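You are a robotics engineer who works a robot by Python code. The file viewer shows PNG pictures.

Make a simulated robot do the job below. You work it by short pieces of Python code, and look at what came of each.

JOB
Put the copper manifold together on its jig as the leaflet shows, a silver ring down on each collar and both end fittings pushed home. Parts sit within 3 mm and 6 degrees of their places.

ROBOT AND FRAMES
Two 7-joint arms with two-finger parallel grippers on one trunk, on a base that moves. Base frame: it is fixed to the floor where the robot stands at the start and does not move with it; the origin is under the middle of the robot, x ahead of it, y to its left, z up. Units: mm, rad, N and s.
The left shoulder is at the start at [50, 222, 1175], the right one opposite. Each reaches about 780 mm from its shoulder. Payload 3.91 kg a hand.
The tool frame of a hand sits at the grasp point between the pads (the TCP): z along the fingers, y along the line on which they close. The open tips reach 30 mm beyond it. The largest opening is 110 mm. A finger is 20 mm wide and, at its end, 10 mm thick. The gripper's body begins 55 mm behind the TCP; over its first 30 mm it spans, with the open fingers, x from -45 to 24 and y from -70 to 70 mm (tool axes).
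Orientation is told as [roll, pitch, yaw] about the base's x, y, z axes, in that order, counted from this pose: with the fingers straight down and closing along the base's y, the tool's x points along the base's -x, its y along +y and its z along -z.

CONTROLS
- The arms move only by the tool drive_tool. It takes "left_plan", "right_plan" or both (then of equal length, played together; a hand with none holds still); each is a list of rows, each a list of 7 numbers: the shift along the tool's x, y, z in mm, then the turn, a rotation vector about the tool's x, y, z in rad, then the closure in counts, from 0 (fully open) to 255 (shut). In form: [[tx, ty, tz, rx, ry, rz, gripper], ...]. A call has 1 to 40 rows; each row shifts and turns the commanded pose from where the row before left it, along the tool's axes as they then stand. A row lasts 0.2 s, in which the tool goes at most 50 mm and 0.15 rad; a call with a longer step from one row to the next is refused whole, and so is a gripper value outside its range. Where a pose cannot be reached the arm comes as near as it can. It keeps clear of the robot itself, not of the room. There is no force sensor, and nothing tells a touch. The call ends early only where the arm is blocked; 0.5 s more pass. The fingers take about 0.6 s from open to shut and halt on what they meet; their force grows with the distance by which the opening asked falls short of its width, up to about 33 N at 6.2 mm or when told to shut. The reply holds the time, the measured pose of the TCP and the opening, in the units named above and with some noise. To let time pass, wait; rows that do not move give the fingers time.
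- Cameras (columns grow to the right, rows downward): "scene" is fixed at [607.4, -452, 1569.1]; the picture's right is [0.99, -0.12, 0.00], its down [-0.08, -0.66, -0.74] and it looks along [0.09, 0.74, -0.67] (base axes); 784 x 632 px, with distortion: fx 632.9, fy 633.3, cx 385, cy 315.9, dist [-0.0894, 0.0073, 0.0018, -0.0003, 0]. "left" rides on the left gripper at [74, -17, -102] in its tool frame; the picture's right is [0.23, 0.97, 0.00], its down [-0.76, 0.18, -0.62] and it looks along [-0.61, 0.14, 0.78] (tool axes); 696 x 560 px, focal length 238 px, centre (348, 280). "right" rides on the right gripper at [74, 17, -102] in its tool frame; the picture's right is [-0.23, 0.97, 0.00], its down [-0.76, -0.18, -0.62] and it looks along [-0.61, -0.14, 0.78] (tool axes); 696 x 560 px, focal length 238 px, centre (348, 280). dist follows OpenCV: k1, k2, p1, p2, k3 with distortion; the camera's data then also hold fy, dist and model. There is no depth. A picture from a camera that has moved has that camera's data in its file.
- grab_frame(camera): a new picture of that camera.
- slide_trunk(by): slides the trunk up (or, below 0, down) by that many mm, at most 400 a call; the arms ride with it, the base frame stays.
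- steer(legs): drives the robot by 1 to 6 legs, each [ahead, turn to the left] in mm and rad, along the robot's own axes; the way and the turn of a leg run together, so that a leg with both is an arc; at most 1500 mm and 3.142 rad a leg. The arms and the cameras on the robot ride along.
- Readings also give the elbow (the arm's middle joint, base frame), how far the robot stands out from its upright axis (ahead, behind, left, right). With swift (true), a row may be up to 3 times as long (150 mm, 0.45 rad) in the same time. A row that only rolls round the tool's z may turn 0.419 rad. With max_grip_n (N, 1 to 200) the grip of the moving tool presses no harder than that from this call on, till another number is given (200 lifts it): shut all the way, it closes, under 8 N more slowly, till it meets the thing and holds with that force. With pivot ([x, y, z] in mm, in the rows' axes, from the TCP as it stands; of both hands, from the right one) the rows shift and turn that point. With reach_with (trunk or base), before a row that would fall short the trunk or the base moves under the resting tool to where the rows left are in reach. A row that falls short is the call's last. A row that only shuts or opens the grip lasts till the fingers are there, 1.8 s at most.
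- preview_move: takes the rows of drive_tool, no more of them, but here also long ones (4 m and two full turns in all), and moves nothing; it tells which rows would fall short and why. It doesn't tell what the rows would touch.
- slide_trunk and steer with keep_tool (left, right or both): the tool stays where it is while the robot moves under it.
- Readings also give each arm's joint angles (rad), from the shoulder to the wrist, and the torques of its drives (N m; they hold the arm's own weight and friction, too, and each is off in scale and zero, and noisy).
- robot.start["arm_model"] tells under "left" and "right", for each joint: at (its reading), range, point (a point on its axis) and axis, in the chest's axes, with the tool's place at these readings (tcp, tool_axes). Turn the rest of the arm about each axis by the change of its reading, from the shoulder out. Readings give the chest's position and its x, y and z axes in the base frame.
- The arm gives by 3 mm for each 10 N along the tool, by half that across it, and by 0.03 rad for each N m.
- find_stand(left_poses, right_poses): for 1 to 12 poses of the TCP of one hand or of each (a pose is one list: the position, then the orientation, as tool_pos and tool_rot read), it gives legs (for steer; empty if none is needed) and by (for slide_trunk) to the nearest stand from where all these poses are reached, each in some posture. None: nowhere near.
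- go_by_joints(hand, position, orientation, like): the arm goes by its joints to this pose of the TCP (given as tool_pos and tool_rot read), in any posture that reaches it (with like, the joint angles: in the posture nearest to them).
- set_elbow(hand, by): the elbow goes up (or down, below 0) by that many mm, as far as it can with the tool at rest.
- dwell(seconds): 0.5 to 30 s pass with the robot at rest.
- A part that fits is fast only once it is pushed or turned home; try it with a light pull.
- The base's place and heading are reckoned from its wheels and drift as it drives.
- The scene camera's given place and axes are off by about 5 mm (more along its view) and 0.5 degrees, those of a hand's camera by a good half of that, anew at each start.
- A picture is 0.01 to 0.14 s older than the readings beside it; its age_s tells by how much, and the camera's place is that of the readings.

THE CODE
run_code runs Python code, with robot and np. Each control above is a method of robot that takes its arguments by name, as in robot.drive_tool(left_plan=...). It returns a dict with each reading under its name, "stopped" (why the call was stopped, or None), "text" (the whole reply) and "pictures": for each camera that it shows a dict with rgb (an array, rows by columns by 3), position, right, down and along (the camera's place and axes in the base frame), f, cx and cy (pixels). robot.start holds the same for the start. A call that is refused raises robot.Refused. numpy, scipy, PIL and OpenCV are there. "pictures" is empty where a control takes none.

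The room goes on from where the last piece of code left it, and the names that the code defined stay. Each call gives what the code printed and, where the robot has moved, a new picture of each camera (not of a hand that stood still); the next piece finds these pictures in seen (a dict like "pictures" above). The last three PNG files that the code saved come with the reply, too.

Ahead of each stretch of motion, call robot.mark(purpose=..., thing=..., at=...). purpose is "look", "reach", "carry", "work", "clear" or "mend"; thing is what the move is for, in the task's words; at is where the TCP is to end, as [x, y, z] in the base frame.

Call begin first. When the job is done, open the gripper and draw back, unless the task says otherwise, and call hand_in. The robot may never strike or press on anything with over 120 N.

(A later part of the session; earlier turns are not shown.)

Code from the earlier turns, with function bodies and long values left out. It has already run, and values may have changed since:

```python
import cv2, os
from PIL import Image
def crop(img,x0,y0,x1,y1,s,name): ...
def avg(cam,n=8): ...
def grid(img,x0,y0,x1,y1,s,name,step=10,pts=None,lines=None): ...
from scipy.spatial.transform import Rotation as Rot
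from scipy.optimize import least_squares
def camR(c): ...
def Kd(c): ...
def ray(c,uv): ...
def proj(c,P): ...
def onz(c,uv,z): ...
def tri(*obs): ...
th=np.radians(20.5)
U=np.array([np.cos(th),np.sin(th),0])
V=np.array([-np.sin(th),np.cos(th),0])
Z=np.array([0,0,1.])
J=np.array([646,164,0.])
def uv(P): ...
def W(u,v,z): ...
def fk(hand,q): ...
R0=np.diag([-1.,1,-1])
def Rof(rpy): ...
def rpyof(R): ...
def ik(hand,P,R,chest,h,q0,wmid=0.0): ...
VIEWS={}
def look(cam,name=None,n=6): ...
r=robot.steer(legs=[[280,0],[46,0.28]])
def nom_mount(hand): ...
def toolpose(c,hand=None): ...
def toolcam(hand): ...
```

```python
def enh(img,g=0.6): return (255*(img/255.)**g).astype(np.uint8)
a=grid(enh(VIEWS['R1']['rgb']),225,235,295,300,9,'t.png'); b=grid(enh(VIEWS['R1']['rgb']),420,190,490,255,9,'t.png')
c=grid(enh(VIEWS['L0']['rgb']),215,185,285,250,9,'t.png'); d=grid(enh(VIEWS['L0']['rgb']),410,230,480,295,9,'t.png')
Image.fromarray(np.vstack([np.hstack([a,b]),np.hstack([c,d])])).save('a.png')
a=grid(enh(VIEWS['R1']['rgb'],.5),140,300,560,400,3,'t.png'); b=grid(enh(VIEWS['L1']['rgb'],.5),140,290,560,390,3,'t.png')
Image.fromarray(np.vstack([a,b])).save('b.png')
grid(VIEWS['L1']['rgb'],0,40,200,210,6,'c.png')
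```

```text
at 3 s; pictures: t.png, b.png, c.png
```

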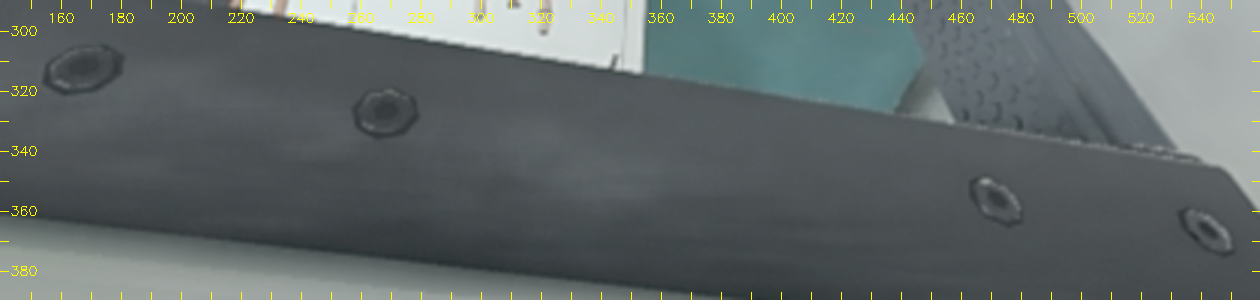

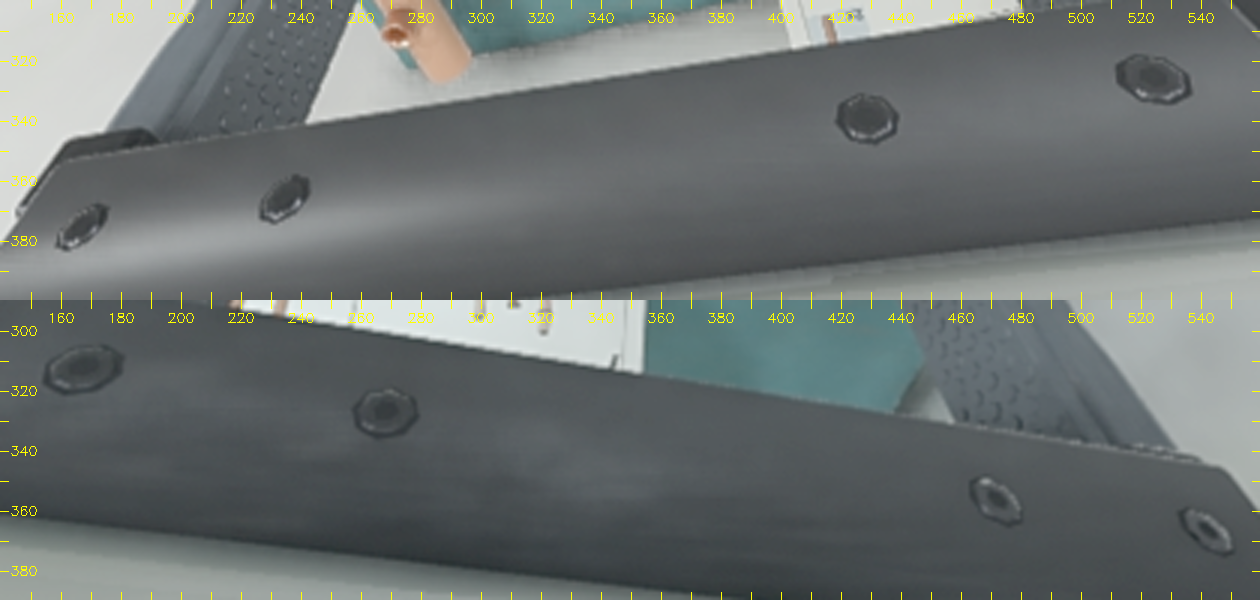

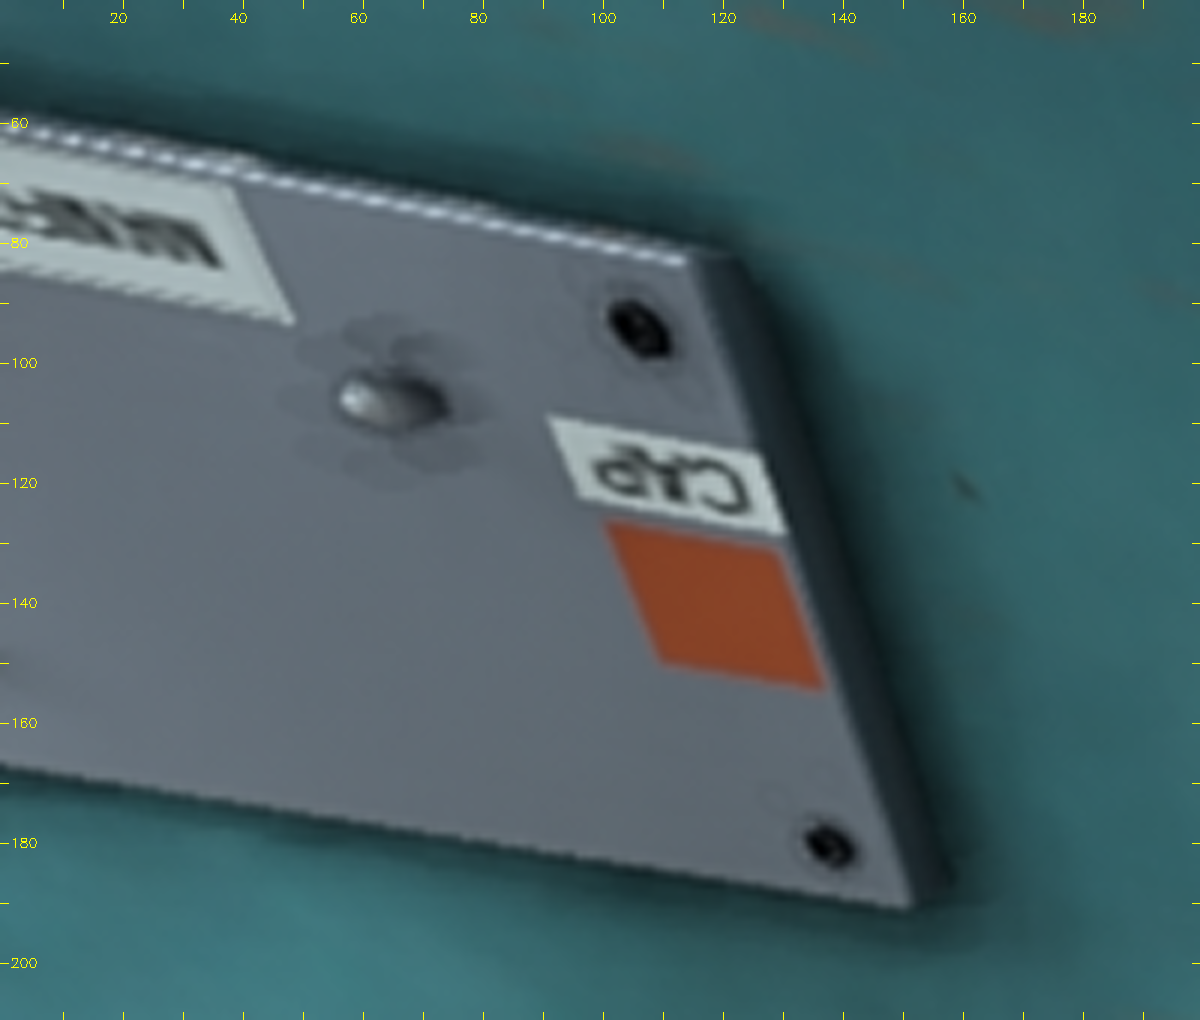

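View /workdir/runs/start0/a.png

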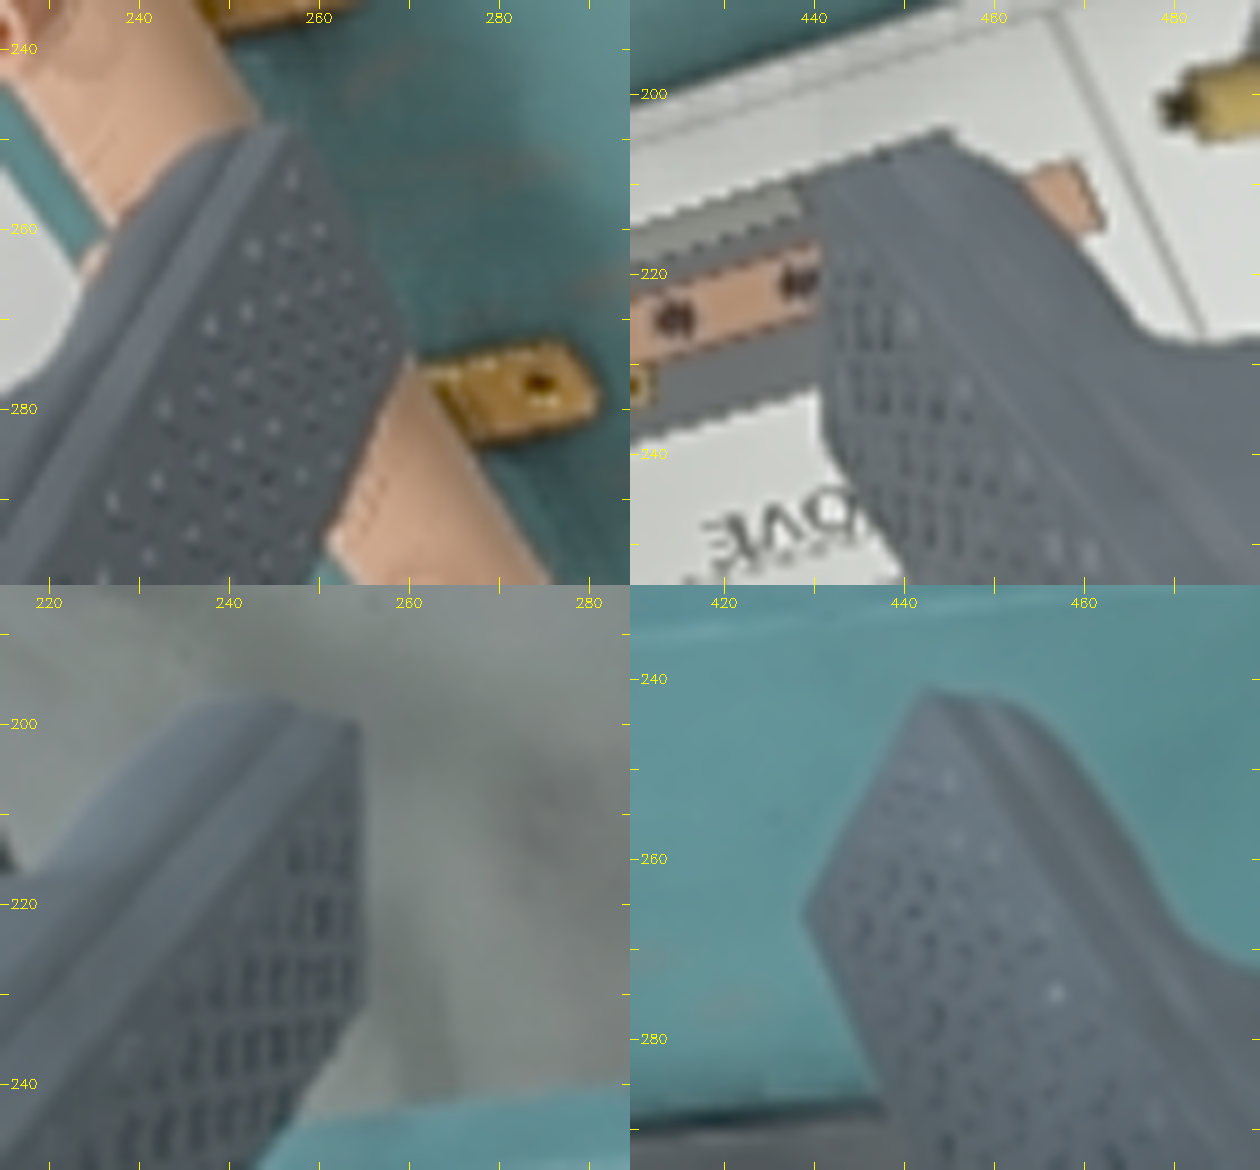

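```python
def gray(c): return c['f32'].mean(2) if 'f32' in c else c['rgb'].astype(np.float32).mean(2)
def blob(c,uv0,rad,dark=True,ch=None,frac=0.5):
    g=gray(c) if ch is None else ch
    s=6; x0=int(uv0[0]-rad-3);y0=int(uv0[1]-rad-3);n=int(2*rad+7)
    sub=cv2.resize(g[y0:y0+n,x0:x0+n],None,fx=s,fy=s,interpolation=cv2.INTER_CUBIC)
    yy,xx=np.mgrid[:sub.shape[0],:sub.shape[1]]; X=(xx+.5)/s-.5+x0; Y=(yy+.5)/s-.5+y0
    p=np.array(uv0,float)
    if not dark: sub=-sub
    for it in range(3):
        d=np.hypot(X-p[0],Y-p[1]); bg=np.median(sub[(d>rad-1)&(d<rad+1)]); lo=np.percentile(sub[d<rad*0.7],5)
        m=((sub<lo+frac*(bg-lo))&(d<rad+.5)).astype(np.uint8)
        k,lab,st,ce=cv2.connectedComponentsWithStats(m); i=1+np.argmax(st[1:,4])
        cn,_=cv2.findContours((lab==i).astype(np.uint8),cv2.RETR_EXTERNAL,cv2.CHAIN_APPROX_NONE)
        M=cv2.moments(cv2.convexHull(cn[0])); p=np.array([(M['m10']/M['m00']+.5)/s-.5+x0,(M['m01']/M['m00']+.5)/s-.5+y0])
    return p
OBS=[]  # view, point, uv, sigma
def add(view,pt,uv0,rad=None,sig=0.3,dark=True):
    p=blob(VIEWS[view],uv0,rad,dark) if rad else np.array(uv0,float)
    if np.linalg.norm(p-uv0)>1.2: print('moved',view,pt,uv0,p)
    OBS[:]=[o for o in OBS if not(o[0]==view and o[1]==pt)]
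    OBS.append((view,pt,p,sig))
for pt,d in {
 'js1':dict(S0=(309,370.2,4),R0=(501.5,231.5,4),R1=(454,33,7),L1=(106,94.5,7)),
 'js2':dict(S0=(357.7,352.3,4),R1=(455.5,122,6),L1=(137.7,180.5,6)),
 'js3':dict(S0=(417.2,439,4.5),R0=(415.6,305.3,3.5),R1=(317,167.7,5)),
 'js4':dict(S0=(363.3,462,4.5),R0=(398.6,279.7,3.5),R1=(292,97.5,6)),
 'ts1':dict(S0=(301,315.3,3.5),R0=(589.2,208.5,4.5),R1=(575.5,33,7),L1=(244,158.5,5.5)),
 'ts2':dict(S0=(351.7,298.5,3.5),R0=(590.2,251.5,4),R1=(555,131.3,5.5)),
 'ts3':dict(S0=(247,229,3),L1=(478,200.3,4.5)),
 'sp1':dict(S0=(435.5,464,3),R1=(269,142.3,3.5)),
 'sp2':dict(S0=(311,357.5,2.5),R1=(483.7,43,3.5),L1=(160.3,120.5,4)),
 }.items():
    for v,(x,y,rad) in d.items(): add(v,pt,(x,y),rad,0.25 if pt[0]!='s' else 0.5)
for pt,d in {
 'ring1':dict(S0=(287.5,266.8),L0=(370.5,313.2),L1=(344.5,199.2)),
 'ring2':dict(S0=(278.3,252.8),L0=(398,311.2),L1=(382.6,205.8)),
 'ring3':dict(S0=(269.5,239.6),L0=(426.2,309),L1=(419.3,212)),
 'ring4':dict(S0=(261.1,227),L1=(455,218)),
 'tt1':dict(S0=(311.5,225.2),L1=(336.3,268.8)),
 'tt2':dict(S0=(302.7,227.7),L1=(375,258.3)),
 'tt3':dict(S0=(293.3,214.9),L1=(411.4,263.5)),
 'hc1':dict(S0=(513.6,498),R1=(220.2,236.7)),
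 'hc4':dict(S0=(617,446.2),R1=(271.3,311.2)),
 'red1':dict(S0=(324.3,360.4),R1=(463.2,66.3),L1=(129.4,131)),
 'red2':dict(S0=(338.7,355),R1=(463.4,89.7),L1=(137.2,154.6)),
 'red3':dict(S0=(345.7,366.7),R1=(438.4,99.1),L1=(109.5,150)),
 'red4':dict(S0=(331.5,372.3),R1=(437.3,75.8),L1=(100,126.2)),
 'yel1':dict(S0=(376.6,443.2),R1=(316.1,120.6)),
 'yel2':dict(S0=(391.8,437.1),R1=(322.3,140.1)),
 'yel3':dict(S0=(401.9,452.6),R1=(302.8,147.7)),
 'yel4':dict(S0=(386.8,459.4),R1=(295.2,128)),
 }.items():
    for v,p in d.items(): add(v,pt,p,None,0.5)
TOBS={'right':dict(tips=[(257.5,248),(270.3,273.7),(440.5,208.5),(440.8,238.8)],scr=[(167.2,375.3),(234.6,365.8),(428.7,339.2),(524,326)]),
      'left':dict(tips=[(254.5,199.5),(255,231),(442.3,241),(428.5,266)],scr=[(167.3,312.5),(267.8,327.2),(471.6,356.3),(542,366.5)])}
CAL=dict(left=np.zeros(6),right=np.zeros(6),scene=np.zeros(6),odo=np.zeros(3),grip=np.array([24.,-56,21,42,30,55,10]))
VN={}; PTS={}
def mount(hand,cal=None):
    cal=cal or CAL; p,M=nom_mount(hand); d=cal[hand]
    return p+d[:3], M@Rot.from_rotvec(d[3:]).as_matrix().T
def tcam(hand,cal=None):
    p,M=mount(hand,cal); return dict(position=p,right=M[0],down=M[1],along=M[2],f=238.4,cx=348.,cy=280.)
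def cc(v,cal=None,vn=None):
    cal=cal or CAL; name=None
    if isinstance(v,str): name=v; v=VIEWS[v]
    c=dict(v)
    if v['cam']=='scene':
        d=cal['scene']; c['position']=v['position']+d[:3]; M=camR(v); M=Rot.from_matrix(M).as_matrix()@Rot.from_rotvec(d[3:]).as_matrix().T
    else:
        if '_tp' not in v: v['_tp']=toolpose(v)
        P,R=v['_tp']
        if name in ('R0','L0'):
            o=cal['odo']; Rz=Rot.from_euler('z',o[2]).as_matrix(); P=Rz@P+[o[0],o[1],0]; R=Rz@R
        n=(VN if vn is None else vn).get(name)
        if n is not None: P=P+n[:3]; R=Rot.from_rotvec(n[3:]).as_matrix()@R
        p,M=mount(v['cam'],cal); c['position']=P+R@p; M=M@R.T; c['P']=P;c['R']=R
    c['right'],c['down'],c['along']=M
    return c
EXTRA=[]
def bundle(sp=0.3,sr=0.001,verbose=True):
    cnt={}
    for o in OBS: cnt.setdefault(o[1],[]).append(o)
    names=[n for n in cnt if len(cnt[n])>1]
    for n in names:
        if n not in PTS: PTS[n]=tri(*[(cc(o[0]),o[2]) for o in cnt[n]])[0]
    vs=sorted({o[0] for o in OBS}); hv=[v for v in vs if VIEWS[v]['cam']!='scene']
    keys=['left','right','scene','odo','grip']
    x0=np.concatenate([CAL[k] for k in keys]+[VN.get(v,np.zeros(6)) for v in hv]+[PTS[n] for n in names])
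    byv={v:[o for o in OBS if o[0]==v and o[1] in names] for v in vs}
    def un(x):
        i=0;cal={}
        for k in keys: cal[k]=x[i:i+len(CAL[k])]; i+=len(CAL[k])
        vn={}
        for v in hv: vn[v]=x[i:i+6]; i+=6
        return cal,vn,dict(zip(names,x[i:].reshape(-1,3)))
    def f(x,rep=False):
        cal,vn,pts=un(x); res=[]
        for v in vs:
            if not byv[v]: continue
            e=proj(cc(v,cal,vn),[pts[o[1]] for o in byv[v]])-[o[2] for o in byv[v]]
            res.append((e/np.array([o[3] for o in byv[v]])[:,None]).ravel())
            if rep: print(v,'rms %.2f'%np.sqrt((e**2).mean()),[(o[1],ee.round(1).tolist()) for o,ee in zip(byv[v],e) if np.abs(ee).max()>2.2*o[3]])
        g=cal['grip']
        for h in ('left','right'):
            tc=tcam(h,cal)
            e1=proj(tc,[[g[6],-g[5],g[4]],[-g[6],-g[5],g[4]],[g[6],g[5],g[4]],[-g[6],g[5],g[4]]])-TOBS[h]['tips']
            e2=proj(tc,[[g[0],y,g[1]] for y in (-g[3],-g[2],g[2],g[3])])-TOBS[h]['scr']
            res+= [e1.ravel()/0.5,e2.ravel()/0.4]
            if rep: print(h,'tips',e1.ravel().round(1),'scr',e2.ravel().round(1))
            res.append(cal[h]/[4,4,4,.006,.006,.006])
        res.append(cal['scene']/[8,8,8,.012,.012,.012]); res.append(cal['odo']/[5,5,.006])
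        res.append((g-[24,-56,21,42,30,55,10])/[2,20,20,20,0.7,0.5,0.5])
        for v in hv: res.append(vn[v]/[sp,sp,sp,sr,sr,sr])
        for grp in (['js1','js2','js3','js4'],['ts1','ts2','ts3'],['ring1','ring2','ring3','ring4'],['red1','red2','red3','red4','yel1','yel2','yel3','yel4']):
            z=np.array([pts[n][2] for n in grp if n in pts]); res.append((z-z.mean())/0.2)
        for ex in EXTRA: res.append(ex(cal,vn,pts))
        return np.concatenate(res)
    s=least_squares(f,x0,x_scale='jac',loss='soft_l1',f_scale=2.)
    cal,vn,pts=un(s.x); CAL.update(cal); VN.update(vn); PTS.update(pts)
    if verbose:
        f(s.x,True); sd=np.sqrt(np.diag(np.linalg.inv(s.jac.T@s.jac))); sc,sv,spt=un(sd)
        for k in keys: print(k,np.round(CAL[k],4).tolist(),'+-',np.round(sc[k],4).tolist())
        for v in hv: print(v,np.round(VN[v],4).tolist())
        if verbose>1:
            for n in names: print(n,PTS[n].round(1),uv(PTS[n]),spt[n].round(1))
bundle(verbose=2)
```

```text
L0 rms 0.17 []
L1 rms 0.09 []
R0 rms 0.03 []
R1 rms 0.33 [('sp1', [-0.0, 1.8])]
S0 rms 4.65 [('sp1', [-33.5, 0.3])]
left tips [ 0.2  0.3  0.1  0.5  0.2 -0.4  0.1  0. ] scr [-0.2  0.   0.2 -0.1  0.1  0.1 -0.2 -0. ]
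right tips [-0.1 -0.   0.4 -1.3  0.5  0.1 -0.1  0.2] scr [-0.1  0.2  0.   0.3  0.  -0.1 -0.2 -0.2]
left [-6.5775, -0.1225, 4.0392, -0.0036, -0.0041, -0.0002] +- [0.7293, 0.3114, 1.3796, 0.0014, 0.0026, 0.0014]
right [-2.0652, -0.0149, 3.587, 0.0014, 0.0012, 0.0013] +- [0.7568, 0.2981, 1.3847, 0.0013, 0.0022, 0.0014]
scene [1.91, -5.4764, -2.7378, 0.0013, 0.0007, -0.016] +- [3.1705, 2.1024, 3.4508, 0.0026, 0.004, 0.0015]
odo [3.0696, 1.9029, -0.0063] +- [1.1633, 1.3927, 0.0021]
grip [22.9129, -63.6761, 25.1291, 45.778, 29.7749, 55.5576, 9.7443] +- [0.5392, 1.1452, 0.3463, 0.6194, 0.6977, 0.5332, 0.1535]
L0 [0.0135, 0.0895, 0.0664, 0.0003, -0.0002, 0.0002]
L1 [-0.0793, -0.1331, -0.039, -0.0003, 0.0002, -0.0005]
R0 [-0.0029, -0.0826, -0.0459, -0.0004, 0.0001, -0.0003]
R1 [0.0658, 0.1336, 0.0225, 0.0004, -0.0002, 0.0001]
js1 [583.9 239.5 834.3] [-31.7  92.5 834.3] [0.9 0.5 1.9]
js2 [664.8 268.3 834.3] [ 54.2  91.1 834.3] [1.  0.5 1.9]
js3 [730.5  83.8 834.3] [  51.  -104.7  834.3] [1.1 0.7 1.9]
js4 [649.8  54.9 834.3] [ -34.7 -103.5  834.3] [1.  0.7 1.9]
ts1 [576.7 375.9 830.2] [  9.3 222.7 830.2] [0.9 0.6 1.9]
ts2 [668.8 408.7 830.2] [107.  221.2 830.2] [1.  0.8 1.9]
ts3 [475.4 660.7 830.1] [ 14.1 525.  830.1] [1.  1.3 1.9]
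sp1 [698.6  25.6 860.9] [   0.8 -148.   860.9] [2.  0.9 2.2]
sp2 [587.9 280.8 819.5] [-13.5 129.7 819.5] [1.  0.6 2. ]
ring1 [556.8 502.4 842.9] [ 34.9 348.2 842.9] [1.1 0.9 2. ]
ring2 [540.3 549.6 842.9] [ 36.  398.2 842.9] [1. 1. 2.]
ring3 [523.5 596.7 842.9] [ 36.8 448.1 842.9] [1.  1.2 2. ]
ring4 [506.6 644.2 842.9] [ 37.6 498.6 842.9] [1.1 1.4 2. ]
tt1 [608.7 520.8 918.9] [ 90.  347.2 918.9] [1.2 1.  2.1]
tt2 [591.9 567.5 884.4] [ 90.6 396.9 884.4] [1.2 1.3 2.3]
tt3 [575.  613.8 885.1] [ 91.1 446.1 885.1] [1.2 1.7 2.5]
hc1 [823.  -60.6 886.9] [  87.2 -272.3  886.9] [1.4 1.1 2. ]
hc4 [980.8  -6.6 888.2] [ 253.9 -277.1  888.2] [2.  1.2 2.2]
red1 [609.9 259.  833.6] [ -0.6 101.6 833.6] [1.  0.6 1.9]
red2 [631.9 267.1 833.7] [ 22.9 101.5 833.7] [1.  0.6 1.9]
red3 [642.2 239.  833.7] [ 22.7  71.6 833.7] [1.  0.6 1.9]
red4 [619.9 231.1 833.6] [ -0.9  72.  833.6] [1.  0.6 1.9]
yel1 [672.3  84.4 833.7] [ -3.2 -83.8 833.7] [1.1 0.8 1.9]
yel2 [694.7  92.1 833.7] [ 20.5 -84.4 833.7] [1.1 0.8 1.9]
yel3 [705.2  64.2 833.6] [  20.5 -114.2  833.6] [1.2 0.8 1.9]
yel4 [682.4  55.7 833.6] [  -3.9 -114.2  833.6] [1.1 0.8 1.9]
at 3 s; pictures: none, as the robot has not moved
```

```python
OBS[:]=[o for o in OBS if o[1]!='sp1']; PTS.pop('sp1',None)
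bundle(verbose=False)
def setframe():
    global th,U,V,J
    p=[PTS['js%d'%i] for i in (1,2,3,4)]; J=np.mean(p,0); zj=J[2]; J[2]=0
    d=p[0]+p[1]-p[2]-p[3]; th=np.arctan2(-d[0],d[1]); U=np.array([np.cos(th),np.sin(th),0]); V=np.array([-np.sin(th),np.cos(th),0]); print('J',J,zj,np.degrees(th))
setframe()
def unit(v): v=np.array(v,float); return v/np.linalg.norm(v)
def circle(C,n,r,a0=0,a1=360,N=48,ref=None):
    n=unit(n); e1=np.array(ref if ref is not None else (Z if abs(n[2])<.7 else U),float); e1=unit(e1-n*(e1@n)); e2=np.cross(n,e1)
    a=np.radians(np.linspace(a0,a1,N)); return np.array(C)+r*(np.outer(np.cos(a),e1)+np.outer(np.sin(a),e2))
def sil(c,A,B,r,side,N=20):
    A=np.array(A,float);B=np.array(B,float); d=unit(B-A); w=c['position']-A; w=w-d*(w@d); D=np.linalg.norm(w); w/=D; s=np.cross(d,w)*side
    o=r*(w*r/D+s*np.sqrt(1-(r/D)**2)); return A+o+np.outer(np.linspace(0,1,N),B-A)
s0=cc('S0'); r1=cc('R1')
h1,h4=PTS['hc1'],PTS['hc4']; Hc=(h1+h4)/2; Hd=unit((h4-h1)*[1,1,0]); Hn=np.cross(Z,Hd)
print(Hc,np.degrees(np.arctan2(Hd[1],Hd[0])),np.linalg.norm(h4-h1)/3)
print('near end',tri((s0,(466.5,533.7)),(r1,(202.5,188.3))))
for c,p in ((s0,(536.3,531.3)),(s0,(602.8,496)),(r1,(257.5,229.6)),(r1,(284.5,277.2))):
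    for z in (823,): 
        q=onz(c,p,z)-Hc; print(z,round(q@Hd,1),round(q@Hn,1))
def hdr_curves(c,C,d,za,zt,r=17.5,L=150,sp=55,rc=10.3,up=Z):
    A=C*[1,1,0]+za*Z; ls=[sil(c,A-L*d,A+L*d,r,s) for s in (1,-1)]+[circle(A+s*L*d,d,r) for s in (1,-1)]
    ls+=[circle(C*[1,1,0]+zt*Z+k*sp*d,Z,rc) for k in (-1.5,-.5,.5,1.5)]
    return [proj(c,l) for l in ls]
grid(VIEWS['S0']['rgb'],450,420,670,560,6,'a.png',lines=hdr_curves(s0,Hc,Hd,857,887.5))
grid(VIEWS['R1']['rgb'],170,170,320,340,6,'b.png',lines=hdr_curves(r1,Hc,Hd,857,887.5))
```

```text
J [657.447 161.601   0.   ] 834.1802837908531 19.614269008982145
[902.296 -33.771 887.439] 18.866896650896045 55.59306416318253
near end (array([762.1, -82.3, 855.1]), [0.1, 0.1])
823 -54.5 -25.6
823 57.2 -25.2
823 -55.3 26.3
823 56.3 25.8
at 3 s; pictures: a.png, b.png
```

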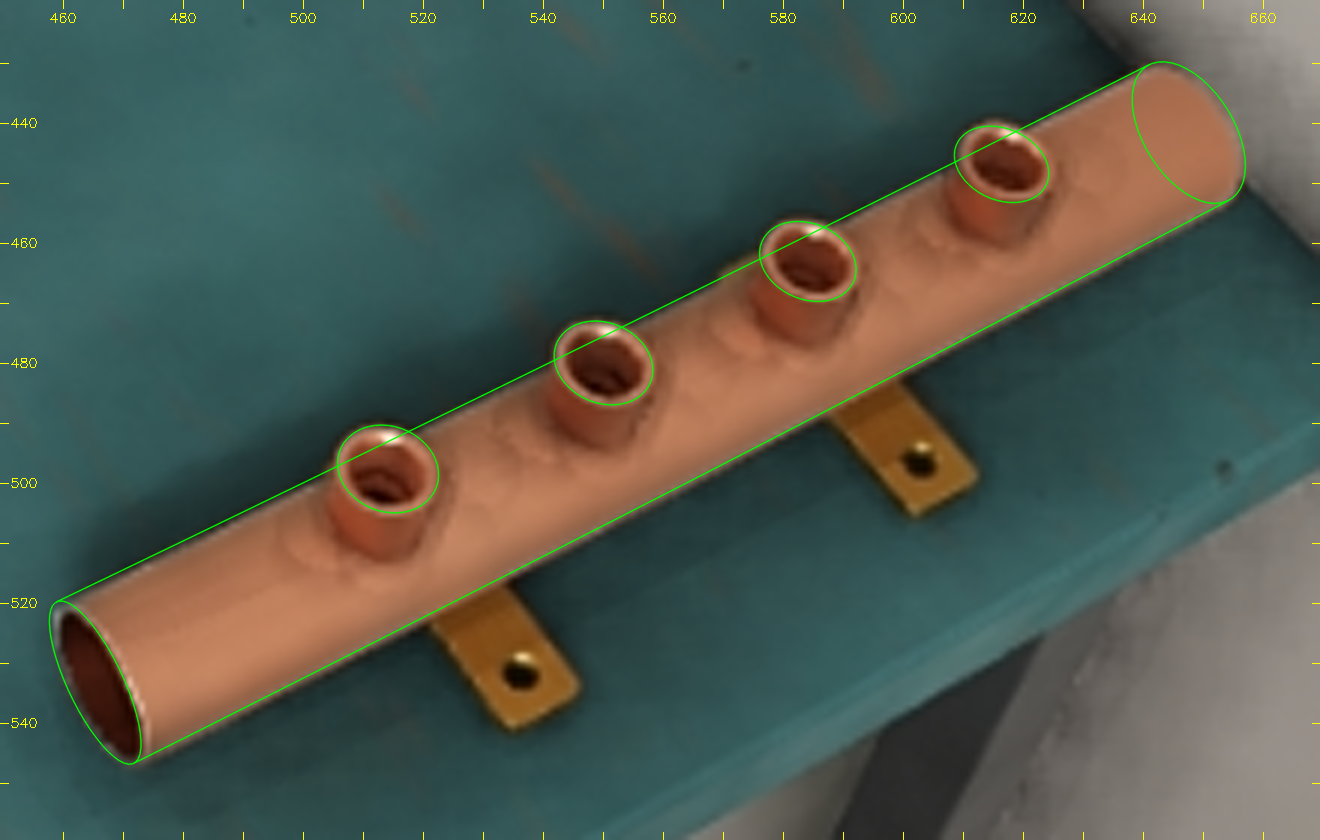

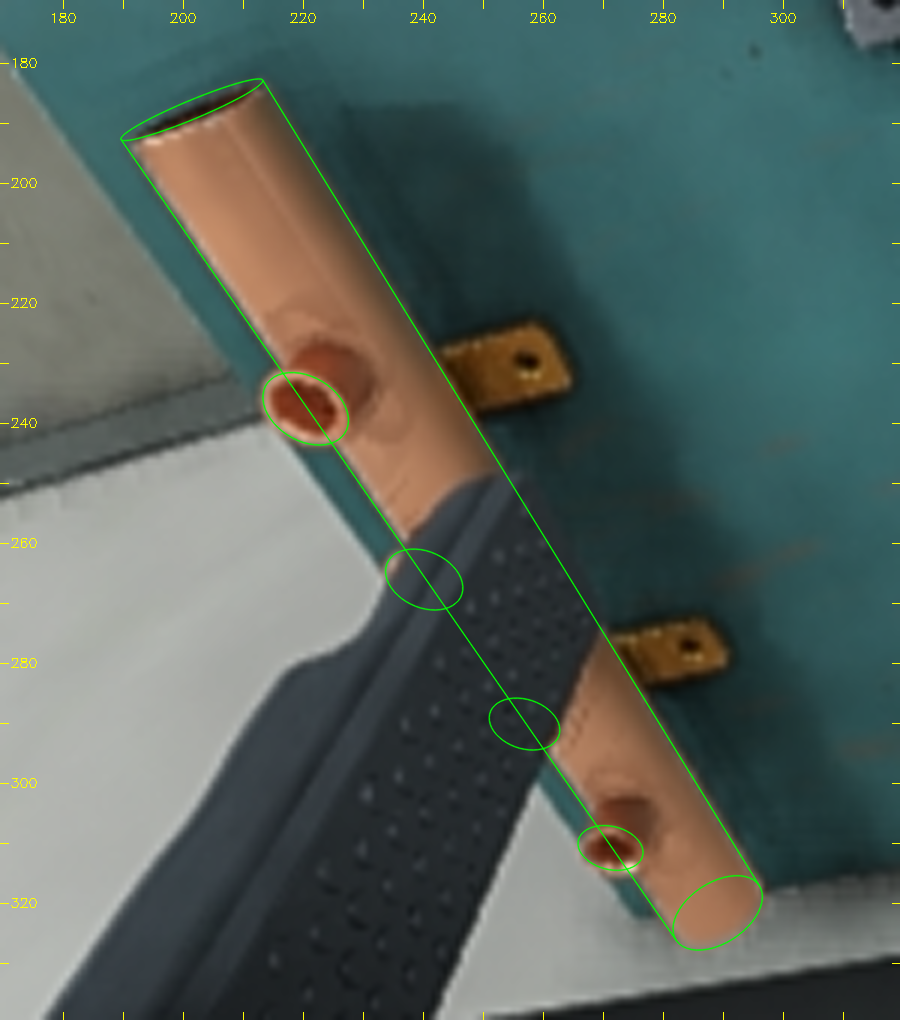

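```python
from scipy.interpolate import PchipInterpolator, CubicSpline
from scipy.ndimage import gaussian_filter1d
GRIP={'left':0.,'right':0.}
def cnt(w): return float(np.clip(255*(1-w/110.),0,255))
def Ry(yaw,tilt=0.,roll=0.): return Rot.from_euler('z',yaw).as_matrix()@R0@Rot.from_rotvec([roll,tilt,0]).as_matrix()
def pose(hand):
    c=robot.grab_frame(camera=hand)['pictures'][hand]; return toolpose(c,hand)
def path(P0,Ra,g0,wps,vmax=38.,wmax=0.12,blend=18.,acc=12.,n=None,vend=None):
    # wps: list of (P,R,grip counts or None); corners blended, speed eased
    Ps=[np.array(P0,float)];Rs=[Ra];gs=[g0]
    for w in wps:
        Ps.append(np.array(w[0],float)); Rs.append(Rs[-1] if w[1] is None else w[1]); gs.append(gs[-1] if len(w)<3 or w[2] is None else w[2])
    rv=[Rot.from_matrix(R@Ra.T).as_rotvec() for R in Rs]; k=vmax/wmax
    X=np.c_[Ps,np.array(rv)*k]; seg=[max(np.linalg.norm(X[i+1,:3]-X[i,:3]),np.linalg.norm(X[i+1,3:]-X[i,3:]),1e-3) for i in range(len(X)-1)]
    s=np.r_[0,np.cumsum(seg)]; N=max(int(s[-1]/0.5),4); ss=np.linspace(0,s[-1],N+1); ds=ss[1]
    D=np.array([np.interp(ss,s,X[:,j]) for j in range(6)]).T; G=np.interp(ss,s,gs)
    if len(wps)>1 and blend>0:
        m=min(int(4*blend/ds),N); ext=np.vstack([2*D[0]-D[m:0:-1],D,2*D[-1]-D[-2:-m-2:-1]])
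        D2=gaussian_filter1d(ext,blend/ds,axis=0,truncate=min(3.,m*ds/blend))[m:m+N+1]; D2[0]=D[0];D2[-1]=D[-1]; D=D2
    dl=np.maximum(np.linalg.norm(np.diff(D[:,:3],axis=0),axis=1),np.linalg.norm(np.diff(D[:,3:],axis=0),axis=1)); l=np.r_[0,np.cumsum(dl)]
    lm=(l[1:]+l[:-1])/2; v=np.minimum(vmax,np.minimum(np.sqrt(2*acc*lm),np.sqrt(2*(vend or acc)*(l[-1]-lm))))+1e-6
    t=np.r_[0,np.cumsum(dl/v)]; n=n or max(1,int(np.ceil(t[-1]))); tt=np.linspace(0,t[-1],n+1)
    Q=np.array([np.interp(tt,t,D[:,j]) for j in range(6)]).T; G=np.interp(tt,t,G)
    return [(q[:3],Rot.from_rotvec(q[3:]/k).as_matrix()@Ra,g) for q,g in zip(Q,G)]
def rows(tr):
    out=[]
    for (P,R,_),(P2,R2,g) in zip(tr[:-1],tr[1:]):
        out.append([float(x) for x in np.r_[R.T@(P2-P),Rot.from_matrix(R.T@R2).as_rotvec()]]+[int(round(g))])
    return out
LOG=[]
def report(hand,r,tgt=None):
    P,R=pose(hand); s='%s uvz %s rpy-th %s w %.1f elbow %s q %s'%(hand,uvf(P),(np.degrees(rpyof(R)-[0,0,th])).round(2),r[hand+'_gripper_width'],uv(r[hand+'_elbow']),np.round(r[hand+'_joint angles'],2))
    if tgt is not None: s+=' err(uvz) %s rot %s'%((Fm()@(P-tgt[0])).round(2),np.degrees(Fm()@Rot.from_matrix(R@tgt[1].T).as_rotvec()).round(2))
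    print(s,'tq',r[hand+'_joint torques']); LOG.append((hand,P,R,r[hand+'_tool_pos'],r[hand+'_tool_rot']))
def Fm(): return np.array([U,V,Z])
def uvf(P): return (Fm()@(np.array(P)-J)).round(2)
def plan(hand,wps,**kw):
    P,R=pose(hand); return path(P,R,GRIP[hand],wps,**kw)
def run(trs,preview=False,**kw):
    args={h+'_plan':rows(t) for h,t in trs.items()}
    n=max(len(a) for a in args.values())
    for k,a in args.items(): a+= [[0,0,0,0,0,0,a[-1][6]]]*(n-len(a))
    if preview: print(n,'rows',robot.preview_move(**args)['text']); return
    r=robot.drive_tool(**args,**kw)
    for h,t in trs.items(): GRIP[h]=t[-1][2]
    print(n,'rows; stopped:',r['stopped'],'clock',r['clock'])
    for h,t in trs.items(): report(h,r,t[-1])
    return r
def mark(p,thing,at): robot.mark(purpose=p,thing=thing,at=[float(round(x,1)) for x in at])
hy=np.arctan2(Hd[1],Hd[0])
Pg=Hc*[1,1,0]+864*Z
tr=plan('right',[(Pg+150*Z-15*Hd+30*Hn,Ry(hy),cnt(75)),(Pg+75*Z,Ry(hy),cnt(66))],blend=25)
print([uv(t[0]).tolist() for t in tr])
run({'right':tr},preview=True)
```

```text
[[40.8, -49.6, 1112.2], [43.7, -54.6, 1109.6], [51.6, -68.0, 1102.6], [64.3, -89.6, 1091.1], [80.7, -117.4, 1076.5], [97.2, -145.6, 1061.7], [113.8, -173.7, 1046.9], [130.2, -201.7, 1031.8], [145.5, -228.0, 1013.2], [155.6, -246.9, 985.2], [160.9, -257.6, 960.3], [163.9, -263.9, 944.8], [165.1, -266.2, 939.0]]
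12 rows every row is in reach
at 3 s; pictures: scene
```

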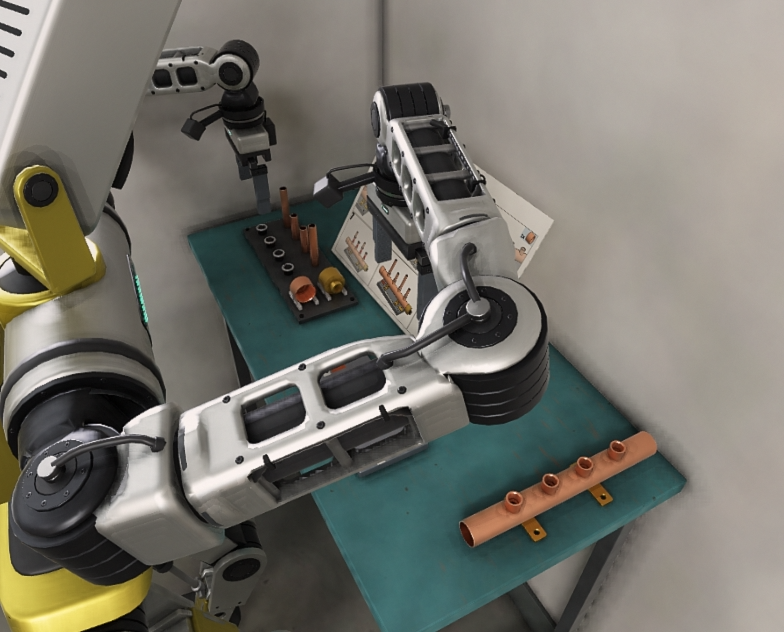

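```python
mark('reach','header (copper manifold body)',Pg)
r=run({'right':tr})
look('right','R2',8); look('scene','S2',8)
r2=cc('R2')
grid(VIEWS['R2']['rgb'],200,0,520,340,4,'a.png',lines=hdr_curves(r2,Hc,Hd,855,887.5,r=16.5,L=148,sp=55.6))
```

```text
12 rows; stopped: None clock 5.9
right uvz [ 165.65 -265.55  939.47] rpy-th [ 0.01 -0.13 -0.73] w 66.2 elbow [ -74.3 -423.4 1160.2] q [ 1.52  0.58 -1.65  1.28  1.56 -1.46  0.66] err(uvz) [0.59 0.68 0.47] rot [ 0.01 -0.13  0.01] tq [14.14, 1.4, 3.74, 0.35, 0.21, 0.22, -0.01]
at 6 s; pictures: scene, right, a.png
```

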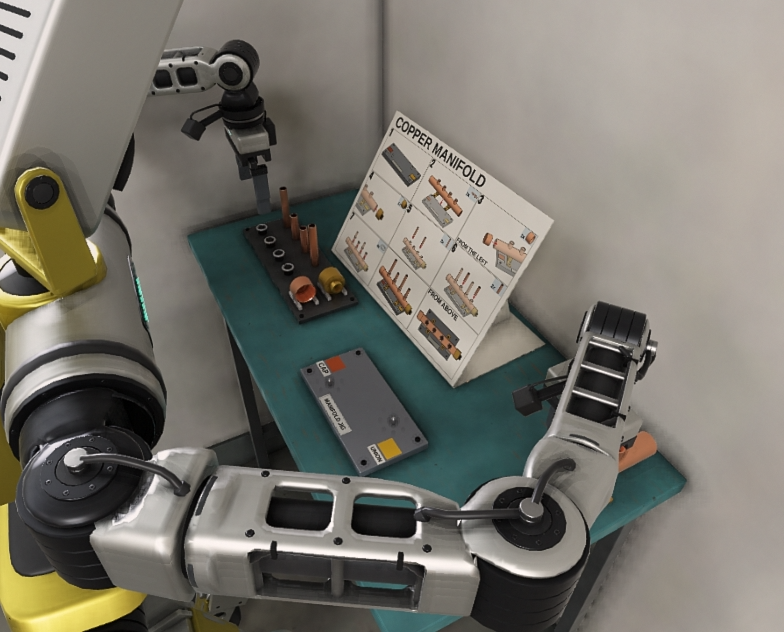

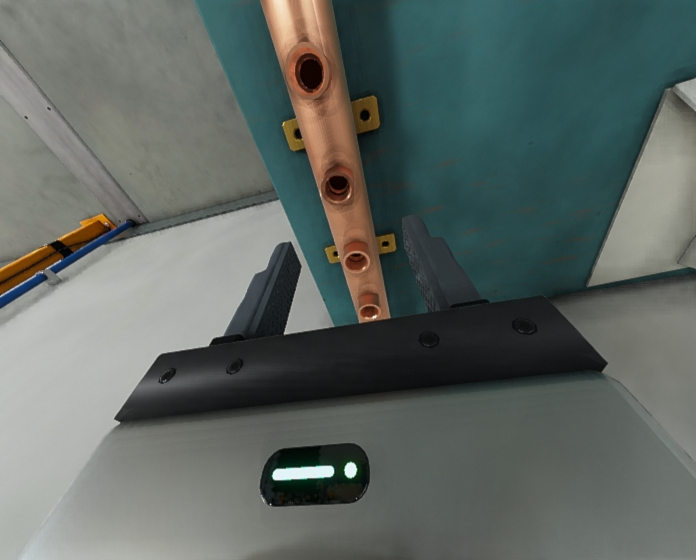

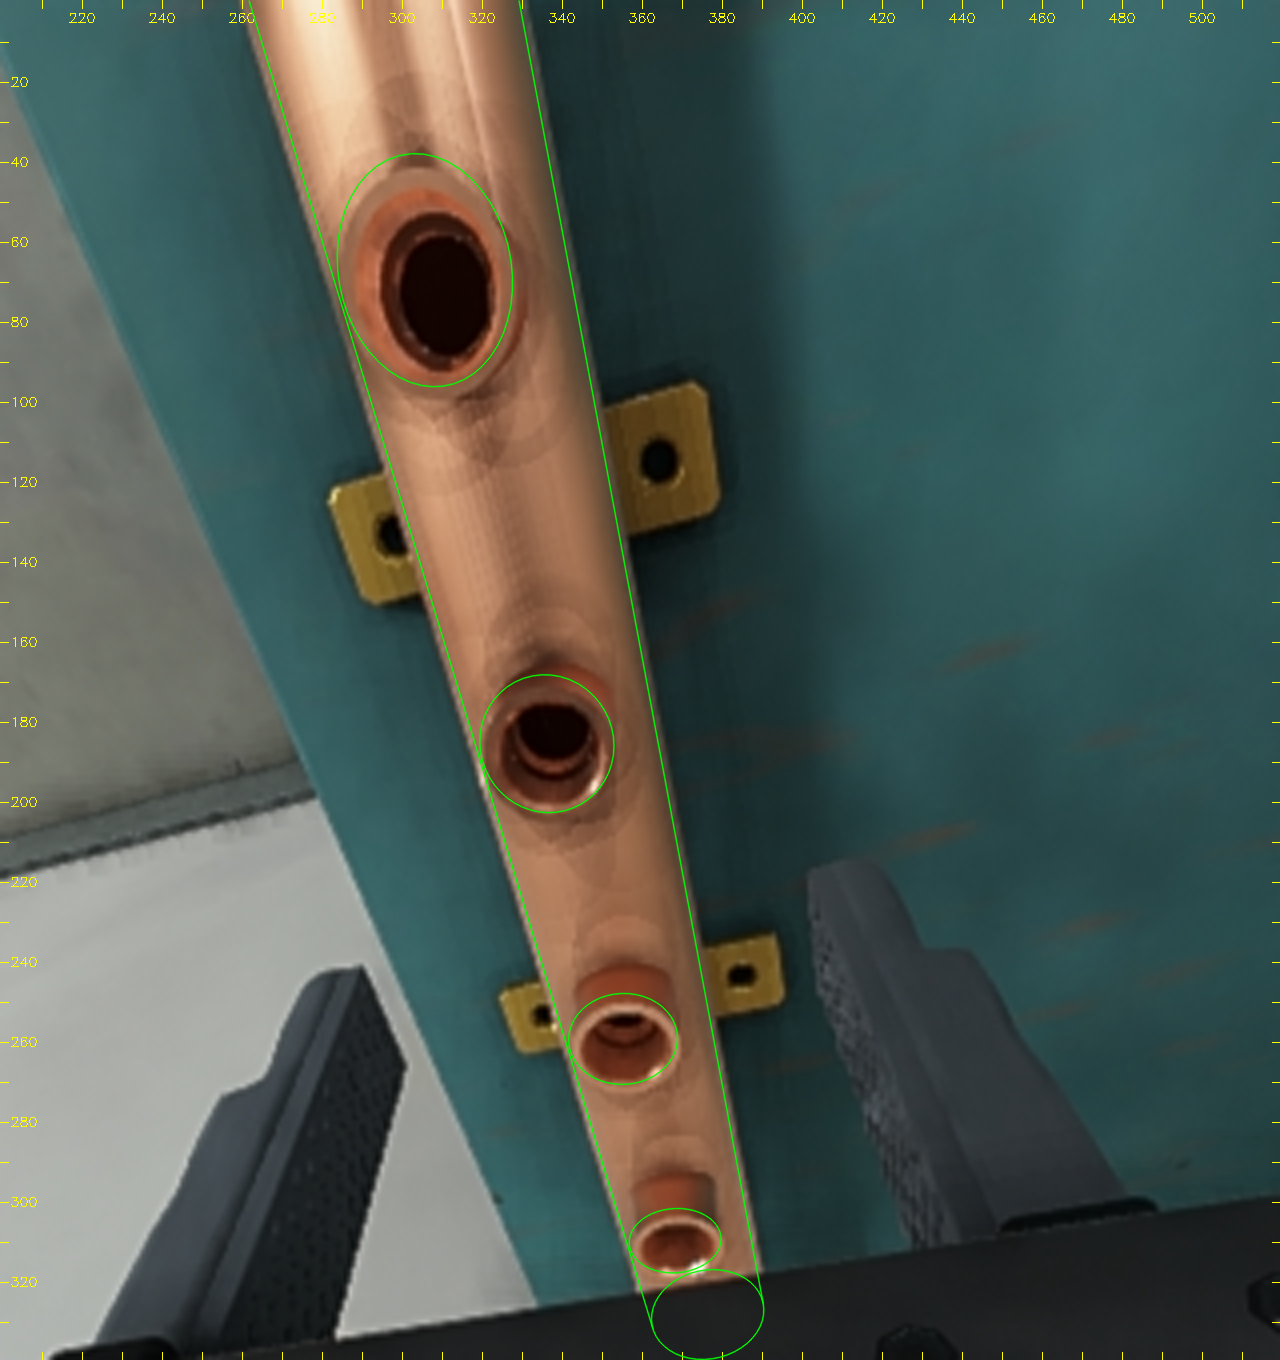

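```python
def tiles(img,boxes,s,name,cols=2,step=10,lines=None,pts=None):
    T=[]
    for b in boxes:
        im=b[4] if len(b)>4 else img
        c=grid(im,*b[:4],s,'/tmp/t.jpg',step=step,lines=(b[5] if len(b)>5 else lines),pts=pts); T.append(c)
    h=max(t.shape[0] for t in T); w=max(t.shape[1] for t in T)
    T=[np.pad(t,((0,h-t.shape[0]+4),(0,w-t.shape[1]+4),(0,0))) for t in T]
    while len(T)%cols: T.append(np.zeros_like(T[0]))
    Image.fromarray(np.vstack([np.hstack(T[i:i+cols]) for i in range(0,len(T),cols)])).save(name)
im=VIEWS['R2']['rgb']
tiles(im,[(270,30,345,105),(300,150,375,225),(322,225,402,300),(335,270,410,345)],8,'a.png',step=5)
tiles(im,[(275,85,390,160)],10,'b.png',cols=1,step=5)
```

```text
at 6 s; pictures: a.png, b.png
```

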